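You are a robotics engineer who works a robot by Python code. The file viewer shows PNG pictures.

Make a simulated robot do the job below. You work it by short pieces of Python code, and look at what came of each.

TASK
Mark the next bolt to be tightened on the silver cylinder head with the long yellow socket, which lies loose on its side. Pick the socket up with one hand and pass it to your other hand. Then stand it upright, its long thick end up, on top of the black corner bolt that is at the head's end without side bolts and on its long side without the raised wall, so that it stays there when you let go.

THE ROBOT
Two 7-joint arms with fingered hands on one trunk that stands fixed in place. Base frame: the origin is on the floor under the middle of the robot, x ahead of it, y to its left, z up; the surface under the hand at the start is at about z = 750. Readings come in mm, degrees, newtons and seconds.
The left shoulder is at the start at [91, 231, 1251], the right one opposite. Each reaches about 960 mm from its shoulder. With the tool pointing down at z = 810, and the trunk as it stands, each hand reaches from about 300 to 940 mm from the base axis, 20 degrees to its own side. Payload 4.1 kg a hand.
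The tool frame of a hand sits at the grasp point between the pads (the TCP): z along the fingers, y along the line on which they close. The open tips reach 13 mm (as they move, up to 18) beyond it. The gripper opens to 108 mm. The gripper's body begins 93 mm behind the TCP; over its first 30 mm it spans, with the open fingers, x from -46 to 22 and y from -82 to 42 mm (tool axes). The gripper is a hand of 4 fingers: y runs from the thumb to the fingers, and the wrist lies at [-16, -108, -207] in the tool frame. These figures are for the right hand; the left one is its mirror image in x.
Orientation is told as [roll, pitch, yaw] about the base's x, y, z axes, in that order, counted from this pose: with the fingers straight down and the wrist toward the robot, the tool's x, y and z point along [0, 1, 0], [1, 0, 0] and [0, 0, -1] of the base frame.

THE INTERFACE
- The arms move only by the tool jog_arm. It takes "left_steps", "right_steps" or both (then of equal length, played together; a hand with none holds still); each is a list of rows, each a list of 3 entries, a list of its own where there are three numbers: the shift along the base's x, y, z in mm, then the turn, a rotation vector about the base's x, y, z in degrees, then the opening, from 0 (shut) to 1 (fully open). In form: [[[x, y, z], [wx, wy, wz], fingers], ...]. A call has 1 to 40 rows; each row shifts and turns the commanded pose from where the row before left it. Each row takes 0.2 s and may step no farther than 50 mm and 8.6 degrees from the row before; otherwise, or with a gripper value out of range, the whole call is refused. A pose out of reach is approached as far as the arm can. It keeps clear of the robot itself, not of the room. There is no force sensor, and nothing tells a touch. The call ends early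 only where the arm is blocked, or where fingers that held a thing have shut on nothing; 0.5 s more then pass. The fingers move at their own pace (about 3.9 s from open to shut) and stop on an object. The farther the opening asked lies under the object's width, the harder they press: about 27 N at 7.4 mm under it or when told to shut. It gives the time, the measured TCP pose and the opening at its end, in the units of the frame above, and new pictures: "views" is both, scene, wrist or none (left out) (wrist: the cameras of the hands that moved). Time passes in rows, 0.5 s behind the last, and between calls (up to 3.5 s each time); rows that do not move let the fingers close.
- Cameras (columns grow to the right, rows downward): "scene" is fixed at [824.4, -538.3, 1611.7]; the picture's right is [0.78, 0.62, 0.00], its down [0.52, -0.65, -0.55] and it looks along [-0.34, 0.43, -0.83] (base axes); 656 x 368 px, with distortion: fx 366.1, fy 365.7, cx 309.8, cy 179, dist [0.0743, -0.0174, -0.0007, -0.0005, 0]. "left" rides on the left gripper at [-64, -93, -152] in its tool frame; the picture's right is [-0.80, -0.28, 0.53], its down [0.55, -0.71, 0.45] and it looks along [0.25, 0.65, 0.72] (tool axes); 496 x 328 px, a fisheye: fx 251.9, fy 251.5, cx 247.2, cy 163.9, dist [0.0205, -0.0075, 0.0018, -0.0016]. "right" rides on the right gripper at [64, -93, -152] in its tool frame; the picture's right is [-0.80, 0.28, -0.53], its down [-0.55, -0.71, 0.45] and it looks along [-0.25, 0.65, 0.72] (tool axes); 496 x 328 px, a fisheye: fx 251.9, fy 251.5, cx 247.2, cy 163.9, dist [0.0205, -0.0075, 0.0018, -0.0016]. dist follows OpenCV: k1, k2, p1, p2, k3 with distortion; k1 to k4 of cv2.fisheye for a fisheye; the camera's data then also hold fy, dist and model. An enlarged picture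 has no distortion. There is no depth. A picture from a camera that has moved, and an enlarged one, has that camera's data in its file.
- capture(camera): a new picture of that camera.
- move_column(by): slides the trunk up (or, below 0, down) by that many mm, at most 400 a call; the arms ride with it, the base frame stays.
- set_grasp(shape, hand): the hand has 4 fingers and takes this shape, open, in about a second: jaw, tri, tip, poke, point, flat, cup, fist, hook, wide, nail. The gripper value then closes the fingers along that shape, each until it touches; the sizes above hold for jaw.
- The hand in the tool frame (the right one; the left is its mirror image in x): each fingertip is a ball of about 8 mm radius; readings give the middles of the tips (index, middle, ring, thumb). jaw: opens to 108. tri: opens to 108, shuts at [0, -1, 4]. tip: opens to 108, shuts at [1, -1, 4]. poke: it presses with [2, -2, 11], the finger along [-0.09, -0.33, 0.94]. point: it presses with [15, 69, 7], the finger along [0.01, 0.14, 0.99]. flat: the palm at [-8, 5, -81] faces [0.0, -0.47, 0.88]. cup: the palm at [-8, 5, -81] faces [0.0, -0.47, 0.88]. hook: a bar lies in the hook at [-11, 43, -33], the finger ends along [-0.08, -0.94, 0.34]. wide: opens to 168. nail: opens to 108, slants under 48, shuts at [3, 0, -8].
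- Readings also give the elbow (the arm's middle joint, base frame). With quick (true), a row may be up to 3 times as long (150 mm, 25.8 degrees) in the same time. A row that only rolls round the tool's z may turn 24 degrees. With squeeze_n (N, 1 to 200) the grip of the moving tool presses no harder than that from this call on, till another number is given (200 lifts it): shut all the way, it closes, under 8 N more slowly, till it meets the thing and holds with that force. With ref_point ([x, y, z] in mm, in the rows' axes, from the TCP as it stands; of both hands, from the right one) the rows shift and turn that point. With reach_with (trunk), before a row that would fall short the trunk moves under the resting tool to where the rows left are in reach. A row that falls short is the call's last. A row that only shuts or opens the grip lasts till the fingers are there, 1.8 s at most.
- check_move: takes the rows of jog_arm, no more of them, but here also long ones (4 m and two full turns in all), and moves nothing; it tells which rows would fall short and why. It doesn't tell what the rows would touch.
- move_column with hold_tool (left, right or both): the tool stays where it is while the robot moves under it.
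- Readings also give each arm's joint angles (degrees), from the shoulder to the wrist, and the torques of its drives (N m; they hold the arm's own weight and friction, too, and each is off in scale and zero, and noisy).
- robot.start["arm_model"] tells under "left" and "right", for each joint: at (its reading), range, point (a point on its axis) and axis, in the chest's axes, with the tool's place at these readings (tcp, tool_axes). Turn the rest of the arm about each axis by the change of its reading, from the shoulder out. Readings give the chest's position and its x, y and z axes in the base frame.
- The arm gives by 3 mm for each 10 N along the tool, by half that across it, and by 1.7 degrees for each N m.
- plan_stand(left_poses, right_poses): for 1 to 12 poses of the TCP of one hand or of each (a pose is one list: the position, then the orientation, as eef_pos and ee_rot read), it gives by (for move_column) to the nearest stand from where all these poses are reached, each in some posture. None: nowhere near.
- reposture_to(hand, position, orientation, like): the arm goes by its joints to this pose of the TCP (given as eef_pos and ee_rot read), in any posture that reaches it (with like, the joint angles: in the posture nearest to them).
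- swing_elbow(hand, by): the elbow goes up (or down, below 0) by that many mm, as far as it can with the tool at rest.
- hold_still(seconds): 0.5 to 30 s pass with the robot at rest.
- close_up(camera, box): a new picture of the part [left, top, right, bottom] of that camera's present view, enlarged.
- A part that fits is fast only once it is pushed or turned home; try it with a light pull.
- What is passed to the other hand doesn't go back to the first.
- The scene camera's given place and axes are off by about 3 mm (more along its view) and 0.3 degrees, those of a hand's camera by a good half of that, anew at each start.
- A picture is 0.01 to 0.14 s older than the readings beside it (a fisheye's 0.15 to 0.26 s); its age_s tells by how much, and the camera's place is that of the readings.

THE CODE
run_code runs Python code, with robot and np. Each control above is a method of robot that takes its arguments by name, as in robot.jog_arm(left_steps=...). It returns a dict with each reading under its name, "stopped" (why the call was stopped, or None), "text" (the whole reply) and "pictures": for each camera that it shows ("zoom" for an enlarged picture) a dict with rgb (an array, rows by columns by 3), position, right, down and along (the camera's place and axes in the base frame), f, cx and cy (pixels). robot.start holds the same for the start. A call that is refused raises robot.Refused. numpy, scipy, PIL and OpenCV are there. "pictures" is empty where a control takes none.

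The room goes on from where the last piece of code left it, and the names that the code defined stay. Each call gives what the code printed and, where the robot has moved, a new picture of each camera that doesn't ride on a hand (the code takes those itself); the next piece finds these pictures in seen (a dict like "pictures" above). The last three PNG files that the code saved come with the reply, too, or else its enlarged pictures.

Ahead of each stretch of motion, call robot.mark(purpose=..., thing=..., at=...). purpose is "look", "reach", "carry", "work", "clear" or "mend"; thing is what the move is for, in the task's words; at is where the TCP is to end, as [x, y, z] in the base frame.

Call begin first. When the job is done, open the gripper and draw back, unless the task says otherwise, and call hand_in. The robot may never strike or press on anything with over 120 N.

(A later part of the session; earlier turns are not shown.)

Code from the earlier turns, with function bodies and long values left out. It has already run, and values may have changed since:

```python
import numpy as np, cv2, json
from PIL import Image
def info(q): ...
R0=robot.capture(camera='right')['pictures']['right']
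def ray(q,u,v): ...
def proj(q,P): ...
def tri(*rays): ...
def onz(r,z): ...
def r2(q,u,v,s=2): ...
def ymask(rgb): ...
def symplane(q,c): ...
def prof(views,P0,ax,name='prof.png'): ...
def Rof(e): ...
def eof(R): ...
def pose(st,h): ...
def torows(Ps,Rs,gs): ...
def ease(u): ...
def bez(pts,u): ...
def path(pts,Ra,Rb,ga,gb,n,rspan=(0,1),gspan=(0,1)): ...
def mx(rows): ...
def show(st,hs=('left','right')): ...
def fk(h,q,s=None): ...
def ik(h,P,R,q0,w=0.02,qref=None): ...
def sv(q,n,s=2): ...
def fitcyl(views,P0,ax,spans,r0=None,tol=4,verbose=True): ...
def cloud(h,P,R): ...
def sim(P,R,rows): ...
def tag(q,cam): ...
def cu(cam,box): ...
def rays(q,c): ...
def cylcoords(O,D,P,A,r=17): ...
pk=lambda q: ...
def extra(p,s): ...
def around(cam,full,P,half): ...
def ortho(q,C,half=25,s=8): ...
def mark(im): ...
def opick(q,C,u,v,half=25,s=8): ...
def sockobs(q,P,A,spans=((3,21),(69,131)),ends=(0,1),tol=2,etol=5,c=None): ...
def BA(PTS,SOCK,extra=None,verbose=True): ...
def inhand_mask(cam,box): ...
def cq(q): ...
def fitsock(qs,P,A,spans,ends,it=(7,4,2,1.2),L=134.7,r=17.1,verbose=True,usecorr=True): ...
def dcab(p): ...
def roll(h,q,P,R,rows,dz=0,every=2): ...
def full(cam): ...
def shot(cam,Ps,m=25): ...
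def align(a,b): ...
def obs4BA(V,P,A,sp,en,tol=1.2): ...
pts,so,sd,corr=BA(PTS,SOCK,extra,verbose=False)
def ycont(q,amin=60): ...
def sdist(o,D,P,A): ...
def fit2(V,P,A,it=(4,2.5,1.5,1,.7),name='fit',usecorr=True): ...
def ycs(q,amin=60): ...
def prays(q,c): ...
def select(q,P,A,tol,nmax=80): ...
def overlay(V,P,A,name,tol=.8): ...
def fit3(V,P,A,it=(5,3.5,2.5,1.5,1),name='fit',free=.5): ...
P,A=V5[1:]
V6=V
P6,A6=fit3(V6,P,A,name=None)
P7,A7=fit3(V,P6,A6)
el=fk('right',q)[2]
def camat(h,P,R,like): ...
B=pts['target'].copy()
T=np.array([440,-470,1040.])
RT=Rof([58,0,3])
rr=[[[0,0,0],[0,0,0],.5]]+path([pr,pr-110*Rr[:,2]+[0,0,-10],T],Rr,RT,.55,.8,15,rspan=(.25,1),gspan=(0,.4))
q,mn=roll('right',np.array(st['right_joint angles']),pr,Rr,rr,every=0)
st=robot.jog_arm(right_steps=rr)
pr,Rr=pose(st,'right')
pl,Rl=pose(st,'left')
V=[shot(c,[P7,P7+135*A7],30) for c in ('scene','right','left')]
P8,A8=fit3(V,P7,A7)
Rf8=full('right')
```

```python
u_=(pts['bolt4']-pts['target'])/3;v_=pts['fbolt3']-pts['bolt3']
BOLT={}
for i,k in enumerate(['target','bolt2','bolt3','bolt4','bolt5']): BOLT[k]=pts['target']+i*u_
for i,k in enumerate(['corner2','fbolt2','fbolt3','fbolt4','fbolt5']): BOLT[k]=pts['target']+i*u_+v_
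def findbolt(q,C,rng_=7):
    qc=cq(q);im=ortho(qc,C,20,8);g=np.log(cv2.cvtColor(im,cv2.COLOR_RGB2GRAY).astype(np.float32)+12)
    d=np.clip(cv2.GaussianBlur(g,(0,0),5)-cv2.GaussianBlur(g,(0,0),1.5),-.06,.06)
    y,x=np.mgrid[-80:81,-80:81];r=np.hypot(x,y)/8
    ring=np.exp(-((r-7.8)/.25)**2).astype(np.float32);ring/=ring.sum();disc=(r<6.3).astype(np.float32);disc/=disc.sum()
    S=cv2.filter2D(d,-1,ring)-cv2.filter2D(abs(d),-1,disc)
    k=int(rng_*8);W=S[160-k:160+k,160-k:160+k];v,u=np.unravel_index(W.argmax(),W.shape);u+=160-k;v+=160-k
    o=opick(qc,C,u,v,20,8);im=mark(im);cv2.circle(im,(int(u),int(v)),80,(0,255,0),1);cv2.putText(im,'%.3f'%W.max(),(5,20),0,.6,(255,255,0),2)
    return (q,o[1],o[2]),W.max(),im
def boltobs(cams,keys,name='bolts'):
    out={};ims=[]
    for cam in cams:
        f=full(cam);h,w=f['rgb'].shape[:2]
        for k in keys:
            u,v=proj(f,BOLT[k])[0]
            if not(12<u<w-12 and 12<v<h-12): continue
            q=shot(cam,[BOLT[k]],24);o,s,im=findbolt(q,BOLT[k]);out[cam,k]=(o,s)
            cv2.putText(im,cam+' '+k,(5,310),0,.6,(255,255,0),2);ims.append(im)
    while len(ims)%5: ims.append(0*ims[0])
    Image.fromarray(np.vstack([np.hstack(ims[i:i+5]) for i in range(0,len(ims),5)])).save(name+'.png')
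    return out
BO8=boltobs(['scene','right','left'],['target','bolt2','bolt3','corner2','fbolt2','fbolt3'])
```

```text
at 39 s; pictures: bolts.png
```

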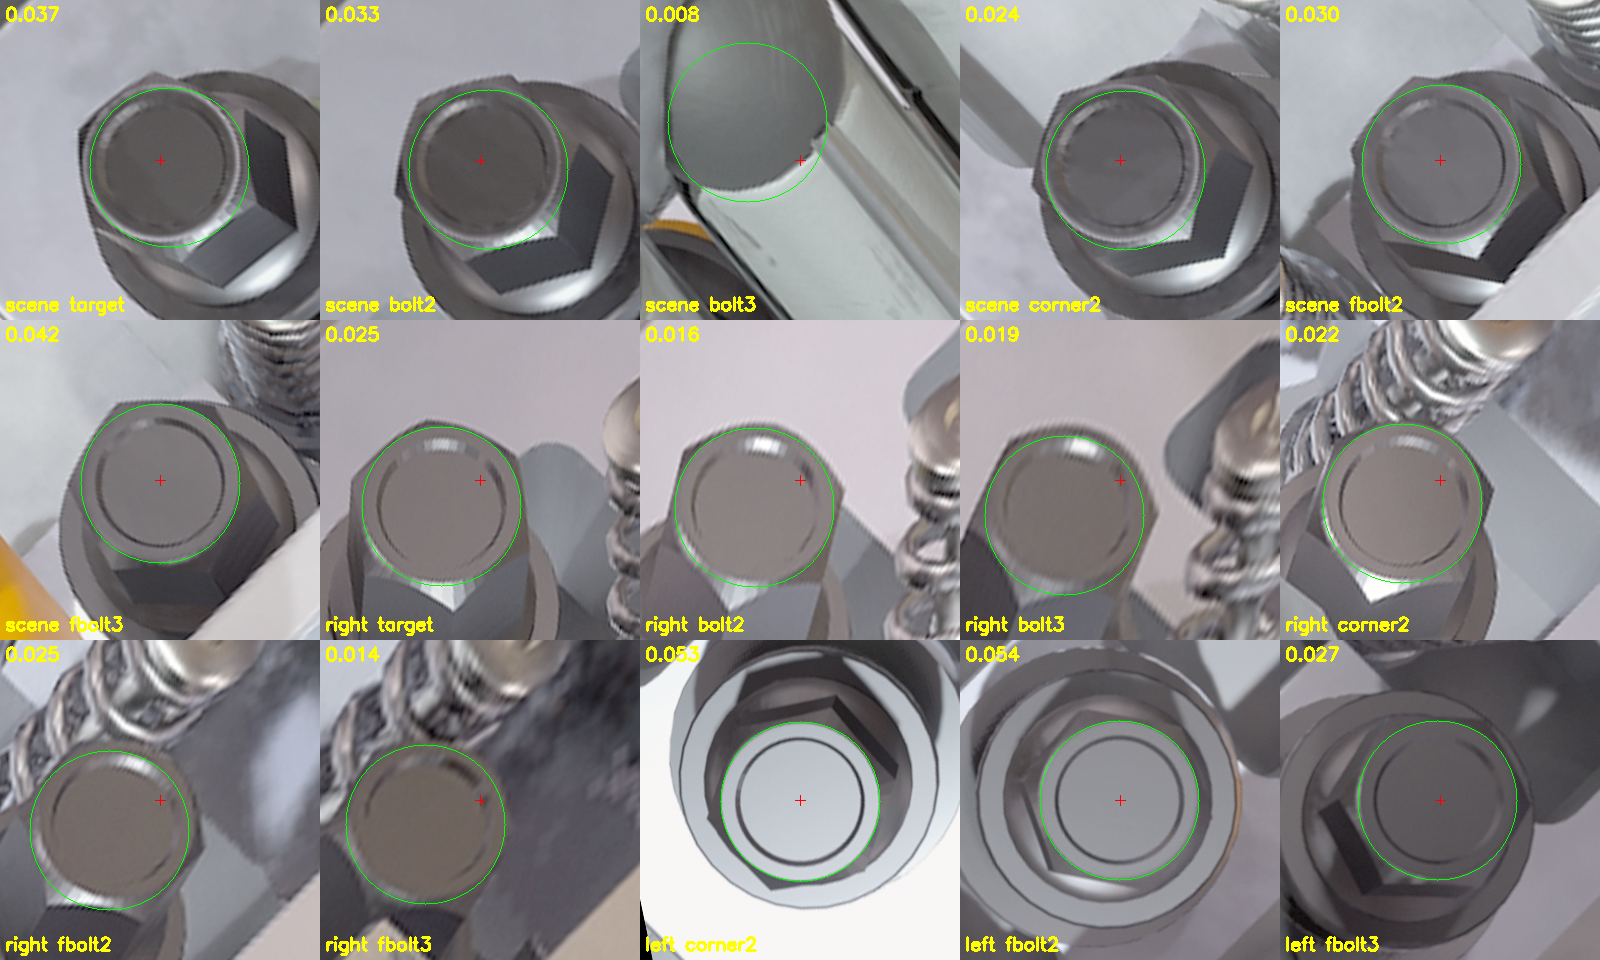

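```python
Pi,Ai=Rl.T@(P8-pl),Rl.T@A8;print(Pi,Ai)
RP=align(A8,[0,0,1])@Rl
B=np.array([386.6,-252.0,872.6])
HV=B+[0,0,22]-RP@Pi;print(HV,eof(RP))
ll=path([pl,[HV[0]+60,HV[1],pl[2]],[HV[0],HV[1],pl[2]-5],HV],Rl,RP,0,0,18)
for p,r in sim(pl,Rl,ll)[::2]: print(np.round(p+r@Pi),end=' ')
print(mx(ll));roll('left',np.array(st['left_joint angles']),pl,Rl,ll,every=6)
c=robot.check_move(left_steps=ll+[[[0,0,-25],[0,0,0],0]])['text'];print(c)
assert 'every row is in reach' in c
robot.mark(purpose='carry',thing='long yellow socket, onto the black corner bolt',at=(HV-[0,0,22]).tolist())
st=robot.jog_arm(left_steps=ll);show(st)
pr,Rr=pose(st,'right');pl,Rl=pose(st,'left')
P,A=pl+Rl@Pi,Rl@Ai
V=[shot(c,[P-20*A,P+135*A],28) for c in ('scene','right','left')]
P9,A9=fit3(V,P,A,it=(7,5,3.5,2.5,1.5,1));print(P9,np.round(A9,3).tolist(),Rl.T@(P9-pl));V9=V
BO9=boltobs(['scene','right','left'],['target','bolt2','corner2','fbolt2','fbolt3'])
```

```text
[  6.58  -0.03 117.67] [-0.06  0.   -1.  ]
[ 386.54 -251.65 1012.45] [ -3.32  -0.14 -35.09]
[ 591. -248.  950.] [ 553. -248.  950.] [ 511. -248.  949.] [ 471. -249.  946.] [ 438. -249.  941.] [ 413. -250.  934.] [ 398. -251.  923.] [ 390. -251.  911.] [ 387. -252.  899.] (np.float64(20.911823855132837), np.float64(0.23015874983650322))
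[ 488. -252. 1066.] [ -1.  -0. -35.] [  93.    7.  -91.   87. -128.   58. -100.] [ 462.  129. 1419.] 0.0 866
[ 403. -252. 1046.] [ -2.  -0. -35.] [  92.    3.  -91.   98. -135.   67.  -86.] [ 455.  107. 1402.] 0.0 838
[ 387. -252. 1012.] [ -3.  -0. -35.] [  89.    1.  -94.   97. -139.   67.  -83.] [ 449.  101. 1375.] 0.0 818
every row is in reach
left fingertips at the last pose, as now bent (base frame): [[400.0, -270.0, 986.0], [409.0, -255.0, 985.0], [414.0, -237.0, 988.0], [369.0, -238.0, 986.0]]
t 43.4 stopped None chest [8.7, -9.4, 1405.8]
  left eef_pos [387.0, -250.9, 1014.8]
  left ee_rot [-3.4, 0.1, -34.9]
  left gripper_width 25.3
  left fingertips [[-8.7, 22.3, 4.2], [10.0, 20.7, 3.9], [26.6, 14.8, 0.0], [0.9, -21.0, 3.5]]
  left joint angles [89.3, 0.5, -94.4, 97.2, -139.0, 66.0, -82.7]
  left joint torques [19.34, 3.5, 7.9, 1.81, 0.13, -0.33, -0.16]
  left elbow [447.9, 101.6, 1377.2]
  right eef_pos [442.8, -469.9, 1040.4]
  right ee_rot [58.4, -0.3, 3.1]
  right gripper_width 88.4
  right fingertips [[9.4, 50.8, 4.3], [-9.7, 50.8, 4.2], [-27.3, 50.3, 0.3], [-5.8, -50.9, 2.8]]
  right joint angles [-13.1, 77.6, -27.5, 86.1, -9.2, 46.7, 125.9]
  right joint torques [6.77, 20.01, 8.88, 1.06, 0.63, 0.5, 0.03]
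  right elbow [45.1, -608.7, 1311.3]
  cam 0 150 0.06 0.22 [ 0.17 -0.08 -0.35]
  cam 2 150 0.14 0.28 [-0.6   1.29 -0.2 ]
  cam 1 150 -0.04 0.22 [ 0.25 -0.6   1.35]
[ 388.96 -251.74  896.87] [-0.001, -0.007, 1.0] [  7.42   2.29 117.69]
at 43 s; pictures: scene, fit.png, bolts.png
```

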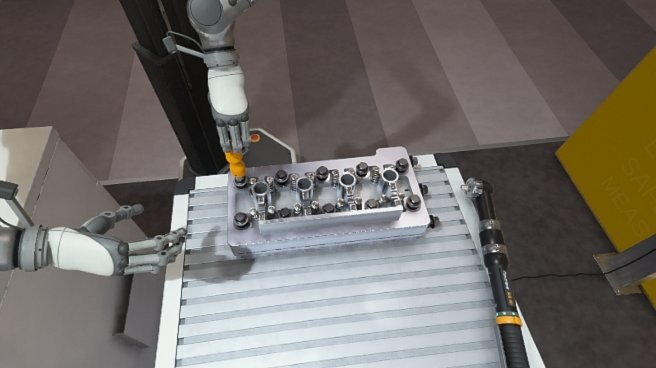

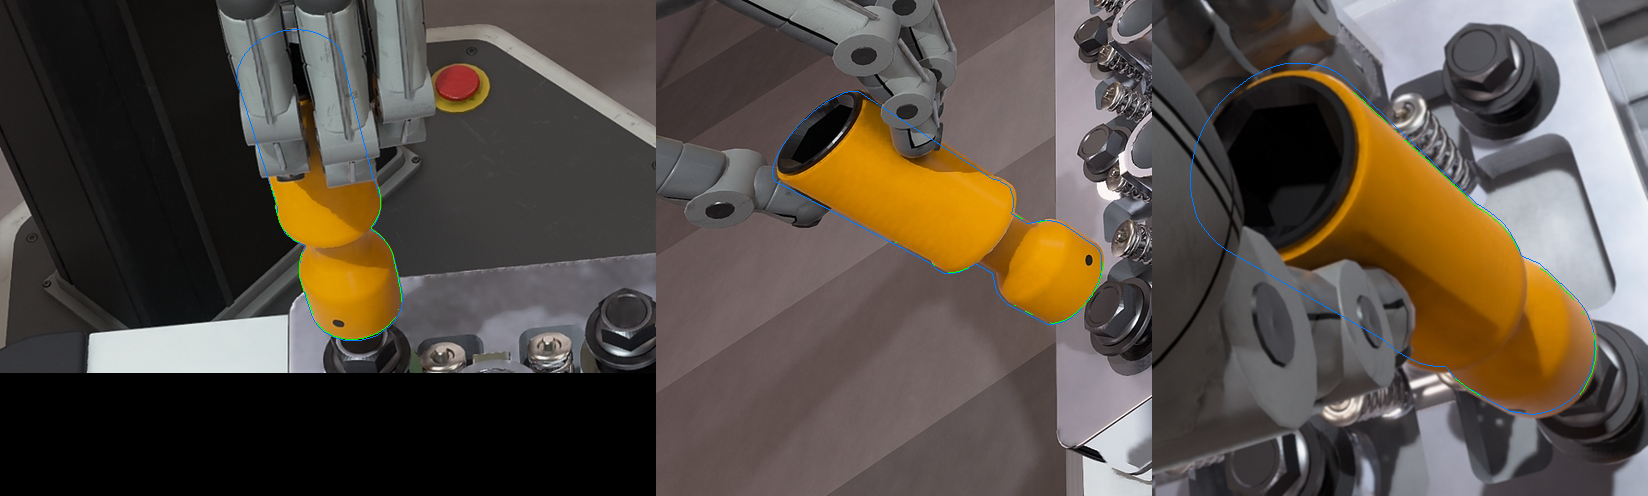

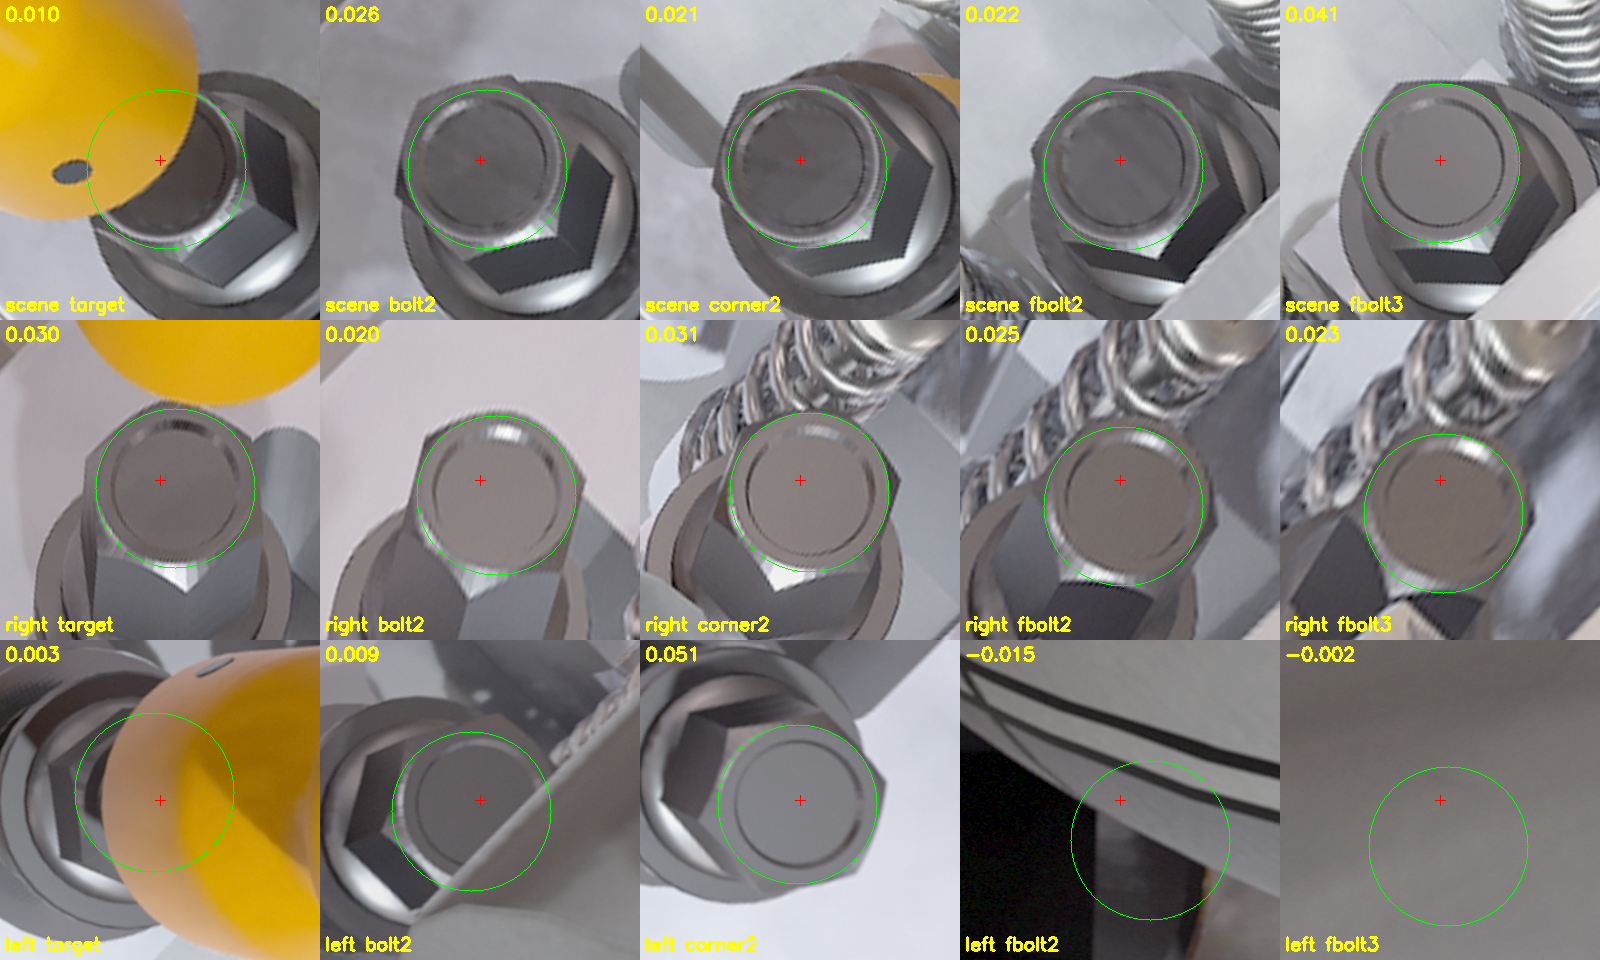

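```python
def shift_of(BO,cam,keys):
    d=[]
    for k in keys:
        (q,u,v),s=BO[cam,k];d.append(onz(r2(cq(q),u,v),BOLT[k][2])-BOLT[k])
    return np.mean(d,0)
def shifted(q,d): q=dict(q);q['position']=q['position']-d;return q
sh=[shift_of(BO8,'scene',['target']),shift_of(BO9,'right',['target']),shift_of(BO9,'left',['corner2'])];print(sh)
Vs=[shifted(q,d) for q,d in zip(V9,sh)]
for idx in ([0,1],[1,2],[0,2],[0,1,2]):
    P,A=fit3([Vs[i] for i in idx],P9,A9,it=(3.5,2.5,1.5,1),free=.2);print(idx,P-BOLT['target'],np.round(A,3).tolist())
```

```text
[array([ 1.19, -0.94,  0.  ]), array([ 1.94, -1.06,  0.  ]), array([-0.31, -0.56,  0.  ])]
  cam 0 150 0.05 0.22 [-0.02 -0.58 -0.1 ]
  cam 2 150 0.14 0.26 [0.02 0.58 0.1 ]
[0, 1] [ 1.31  0.53 24.59] [-0.001, -0.011, 1.0]
  cam 2 150 0.18 0.29 [ 0.49  0.11 -0.  ]
  cam 1 150 -0.06 0.22 [-0.49 -0.11  0.  ]
[1, 2] [ 2.02  0.98 23.54] [-0.003, -0.005, 1.0]
  cam 0 150 0.07 0.24 [ 0.41  0.1  -0.1 ]
  cam 1 150 -0.08 0.22 [-0.41 -0.1   0.1 ]
[0, 2] [ 1.79  1.06 24.55] [-0.005, -0.004, 1.0]
  cam 0 150 0.07 0.23 [ 0.42 -0.09 -0.31]
  cam 2 150 0.17 0.29 [0.01 0.42 0.08]
  cam 1 150 -0.08 0.23 [-0.89 -0.11  0.1 ]
[0, 1, 2] [ 1.48  1.06 23.87] [-0.003, -0.006, 1.0]
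at 43 s; pictures: fit.png
```

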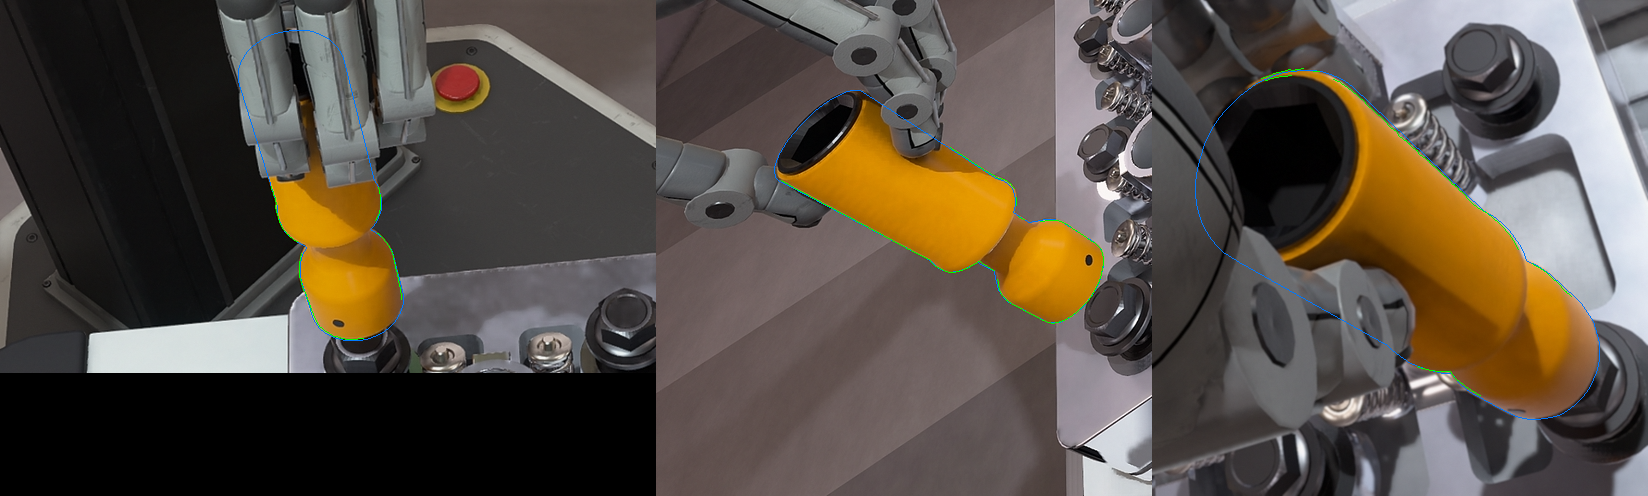

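```python
rows=[[[-.5,-.2,-5],[0,0,0],0],[[-.5,-.2,-6],[0,0,0],0],[[-.5,-.2,-5],[0,0,0],0]]+[[[0,0,-d],[0,0,0],0] for d in (3.5,2.5,1.7,1.2,.8)]
st9=st
st=robot.jog_arm(left_steps=rows);show(st,['left'])
def measure(P,A,cams=('scene','right','left')):
    V=[shot(c,[P-25*A,P+135*A],28) for c in cams]
    BO=boltobs([c for c in cams if c!='scene'],['bolt2','corner2'])
    sh={'scene':shift_of(BO8,'scene',['target'])*.75}
    if 'right' in cams: sh['right']=shift_of(BO,'right',['corner2'])-shift_of(BO9,'right',['corner2'])+shift_of(BO9,'right',['target'])
    if 'left' in cams: sh['left']=shift_of(BO,'left',['corner2'])
    print(sh)
    P,A=fit3([shifted(q,sh[c]) for q,c in zip(V,cams)],P,A,it=(5,3.5,2.5,1.5,1),free=.2);print('rel',P-BOLT['target'],np.round(A,3).tolist())
    return P,A
P10,A10=measure(BOLT['target'].copy(),np.array([0,0,1.]))
sv(shot('right',[BOLT['target']],45),'r')
```

```text
t 46.2 stopped None chest [8.2, -8.4, 1405.8]
  left eef_pos [383.6, -251.8, 990.3]
  left ee_rot [-3.4, 0.1, -34.9]
  left gripper_width 25.8
  left fingertips [[-8.0, 21.1, 4.0], [10.0, 20.7, 3.9], [26.6, 14.8, 0.0], [1.1, -21.1, 2.3]]
  left joint angles [87.1, -0.9, -96.5, 95.1, -141.3, 64.8, -82.0]
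  left joint torques [17.11, 2.57, 5.01, 1.58, 0.48, -0.16, -0.27]
  left elbow [444.5, 96.7, 1361.2]
{'scene': array([ 0.89, -0.7 ,  0.  ]), 'right': array([ 1.94, -1.19,  0.  ]), 'left': array([-1.81, -1.06,  0.  ])}
  cam 0 150 0.06 0.24 [ 0.57 -0.01 -0.15]
  cam 2 150 0.13 0.26 [ 0.01  0.03 -0.07]
  cam 1 150 -0.1 0.23 [-0.81 -0.02  0.46]
rel [-0.04 -0.02  0.09] [-0.005, -0.002, 1.0]
at 46 s; pictures: scene, bolts.png, fit.png, r.png
```

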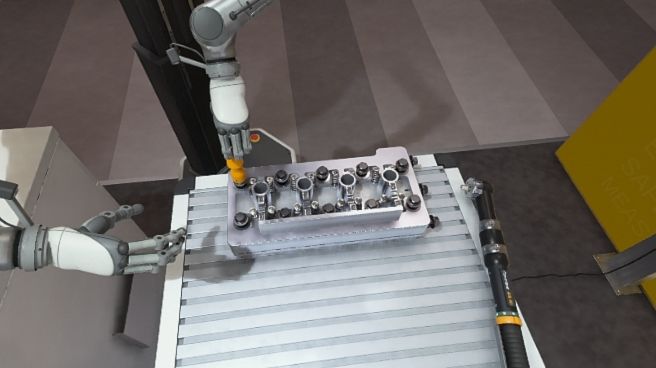

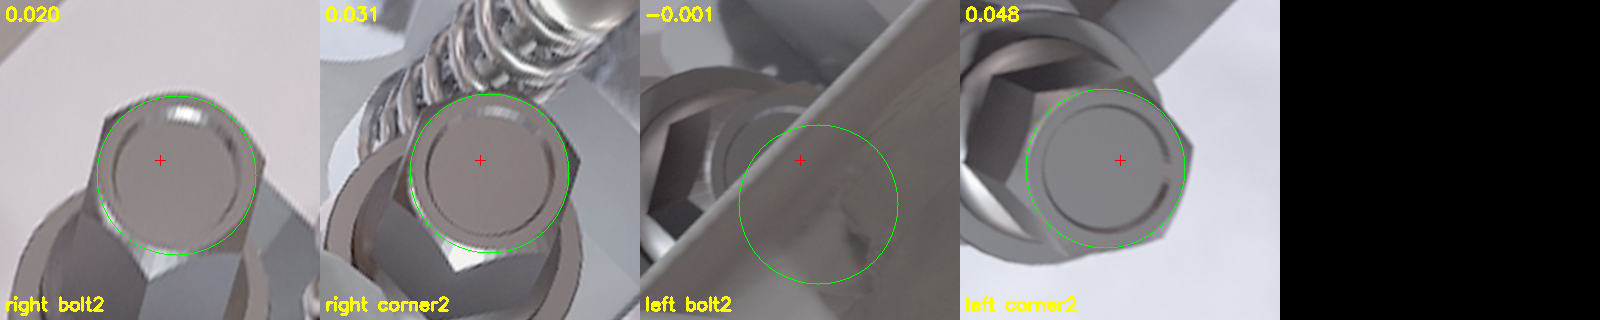

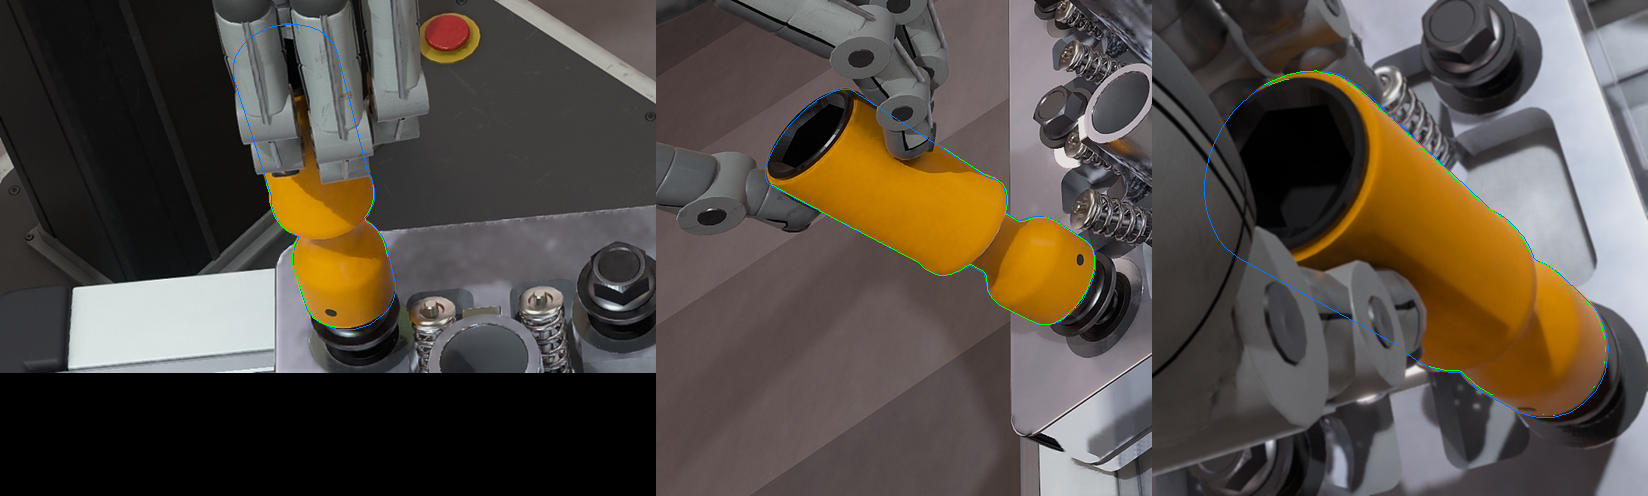

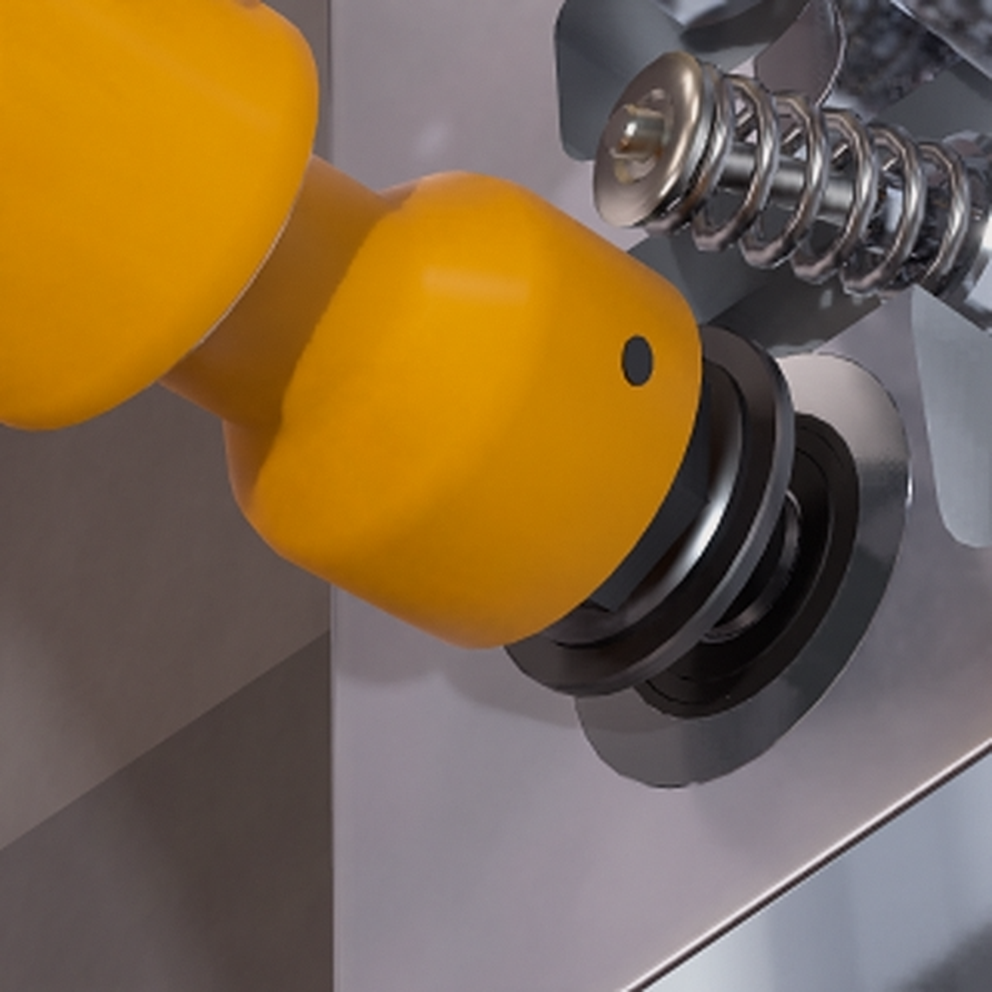

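```python
pl,Rl=pose(st,'left')
END=pl+[30,70,135]
robot.mark(purpose='clear',thing='long yellow socket',at=END.tolist())
st=robot.jog_arm(left_steps=[[[0,0,0],[0,0,0],g] for g in (.3,.4,.65)]);show(st,['left'])
P11,A11=measure(P10,A10)
```

```text
t 48.2 stopped None chest [8.6, -8.6, 1405.7]
  left eef_pos [384.8, -250.4, 987.3]
  left ee_rot [-3.4, 0.1, -34.9]
  left gripper_width 68.4
  left fingertips [[-9.1, 43.6, 4.4], [10.4, 42.0, 3.7], [27.1, 43.6, -0.5], [4.8, -43.2, 3.0]]
  left joint angles [87.0, -1.0, -96.6, 95.0, -141.5, 64.8, -81.9]
  left joint torques [18.08, 2.32, 6.66, 1.88, 0.28, -0.28, -0.18]
  left elbow [444.9, 95.4, 1358.1]
{'scene': array([ 0.89, -0.7 ,  0.  ]), 'right': array([ 1.94, -1.06,  0.  ]), 'left': array([-2.19, -0.44,  0.  ])}
  cam 0 150 -0.03 0.19 [ 0.38 -0.05 -0.14]
  cam 2 150 0.22 0.25 [ 0.01  0.59 -0.01]
  cam 1 150 -0.08 0.23 [-0.53 -0.19  0.16]
rel [-0.05 -0.1   0.59] [-0.003, -0.006, 1.0]
at 48 s; pictures: scene, bolts.png, fit.png
```

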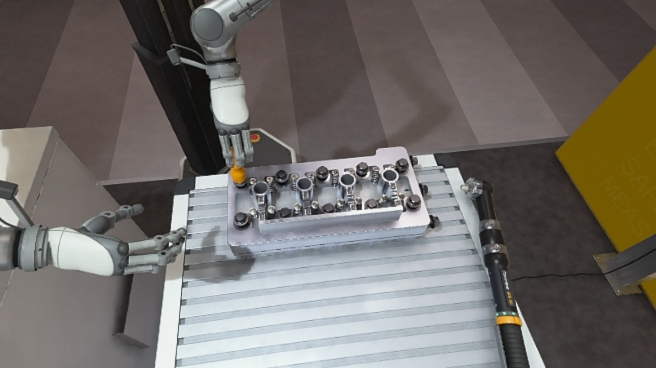

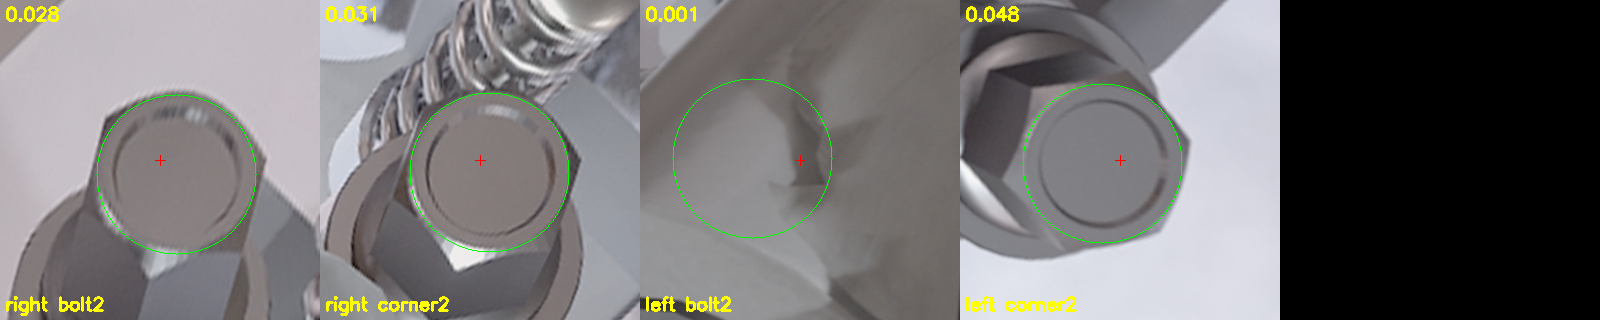

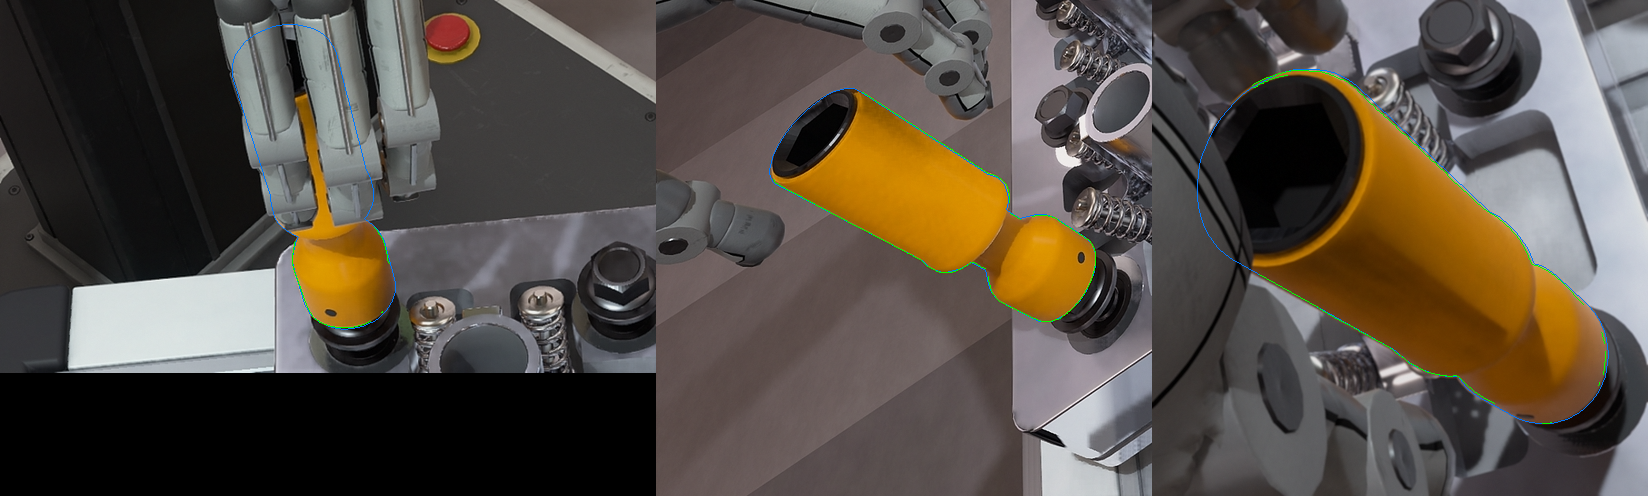

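```python
pl,Rl=pose(st,'left');END=pl+[70,110,140]
ll=path([pl,pl+[0,0,80],pl+[0,0,130],END],Rl,Rl,.7,1,12,gspan=(0,.5))
print([np.round(p-pl).tolist() for p,r in sim(pl,Rl,ll)],mx(ll))
assert 'every row is in reach' in robot.check_move(left_steps=ll)['text']
robot.mark(purpose='clear',thing='long yellow socket',at=END.tolist())
st=robot.jog_arm(left_steps=ll);show(st)
P12,A12=measure(P11,A11,cams=('scene','right'))
sv(cu('scene',[190,105,450,265]),'s')
f=full('scene');Image.fromarray(np.vstack([robot.start['pictures']['scene']['rgb'],f['rgb']])).save('cmp.png')
```

```text
[[0.0, 0.0, 12.0], [0.0, 0.0, 28.0], [1.0, 1.0, 45.0], [2.0, 3.0, 63.0], [4.0, 7.0, 80.0], [9.0, 14.0, 96.0], [15.0, 24.0, 110.0], [24.0, 38.0, 121.0], [35.0, 56.0, 129.0], [48.0, 75.0, 135.0], [60.0, 94.0, 138.0], [70.0, 110.0, 140.0]] (np.float64(23.449145985049963), np.float64(0.0))
t 51.1 stopped None chest [8.9, -8.2, 1407.4]
  left eef_pos [454.2, -139.9, 1127.6]
  left ee_rot [-3.4, 0.1, -34.9]
  left gripper_width 103.1
  left fingertips [[-8.6, 61.2, 3.3], [10.0, 62.5, 4.0], [27.1, 61.7, 0.0], [6.8, -61.0, 2.4]]
  left joint angles [96.0, 24.7, -89.3, 112.5, -127.9, 61.8, -92.1]
  left joint torques [21.02, 4.4, 6.83, 0.05, 0.4, -0.35, -0.21]
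  left elbow [471.1, 235.9, 1477.1]
  right eef_pos [442.8, -469.5, 1040.7]
  right ee_rot [58.4, -0.3, 3.1]
  right gripper_width 88.4
  right fingertips [[9.4, 50.8, 4.3], [-9.7, 50.8, 4.2], [-27.3, 50.3, 0.3], [-5.8, -50.9, 2.8]]
  right joint angles [-13.1, 77.5, -27.5, 85.8, -9.2, 46.9, 125.8]
  right joint torques [6.29, 19.82, 8.68, 0.93, 0.62, 0.56, 0.01]
  right elbow [46.2, -608.2, 1307.8]
{'scene': array([ 0.89, -0.7 ,  0.  ]), 'right': array([ 1.94, -2.19,  0.  ])}
  cam 0 150 0.15 0.24 [-0.46 -0.26 -0.03]
  cam 2 150 0.17 0.26 [0.46 0.26 0.03]
rel [-0.1  -0.86  2.04] [0.002, -0.006, 1.0]
at 51 s; pictures: scene, fit.png, s.png, cmp.png
```

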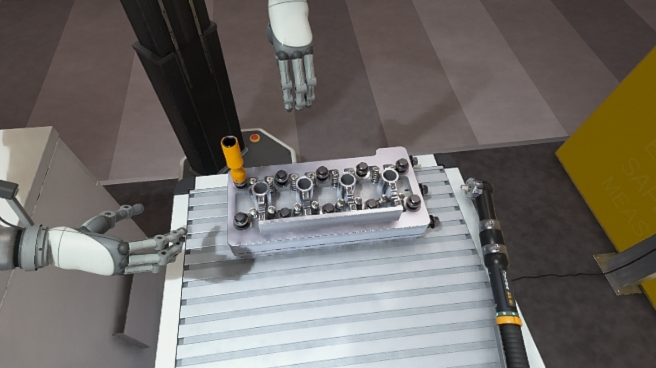

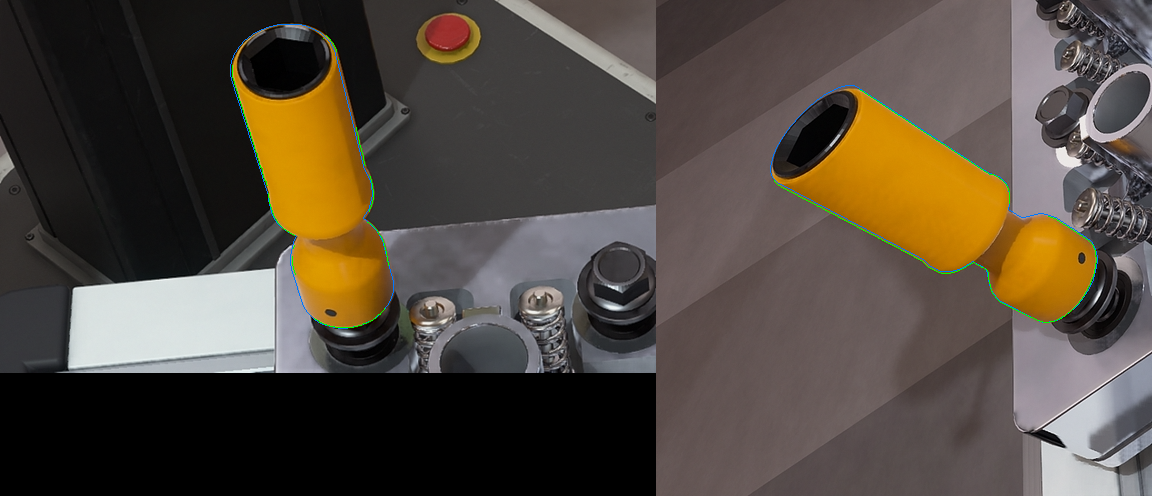

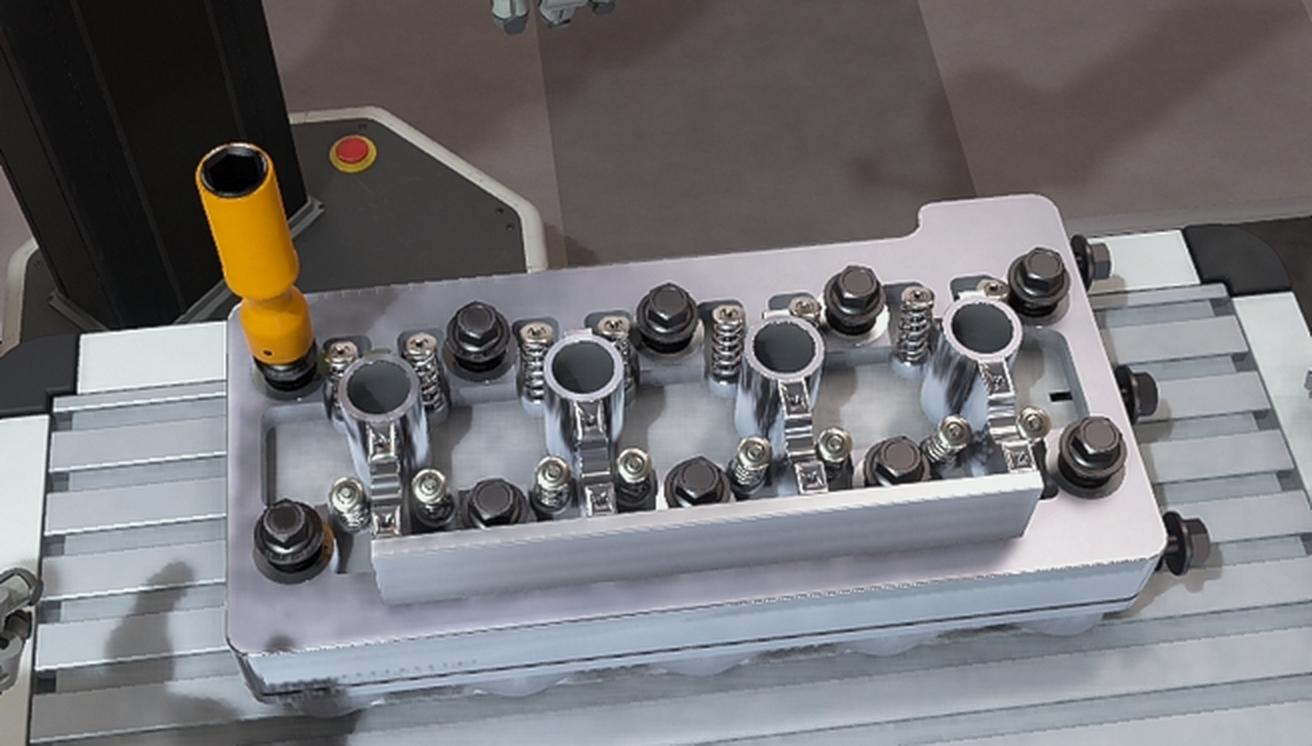

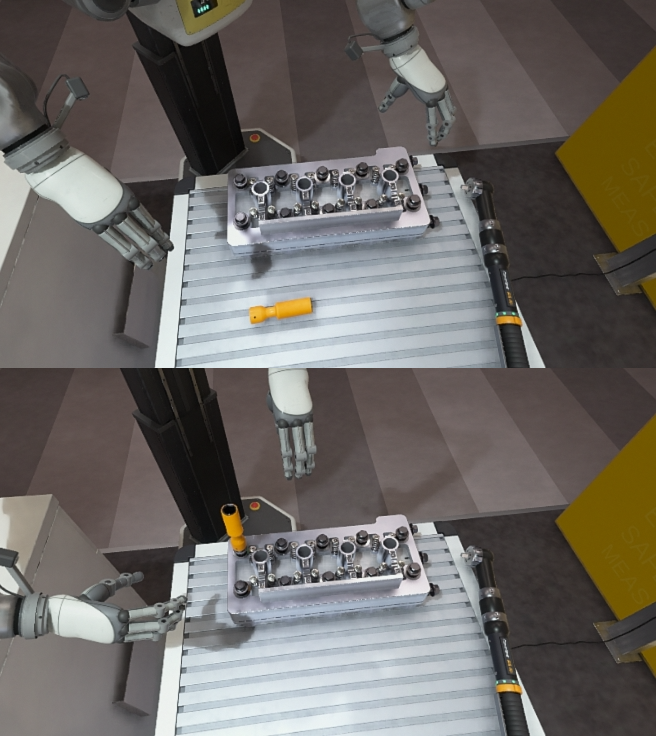

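Request:
hand_in()

```text
Handed in.
```

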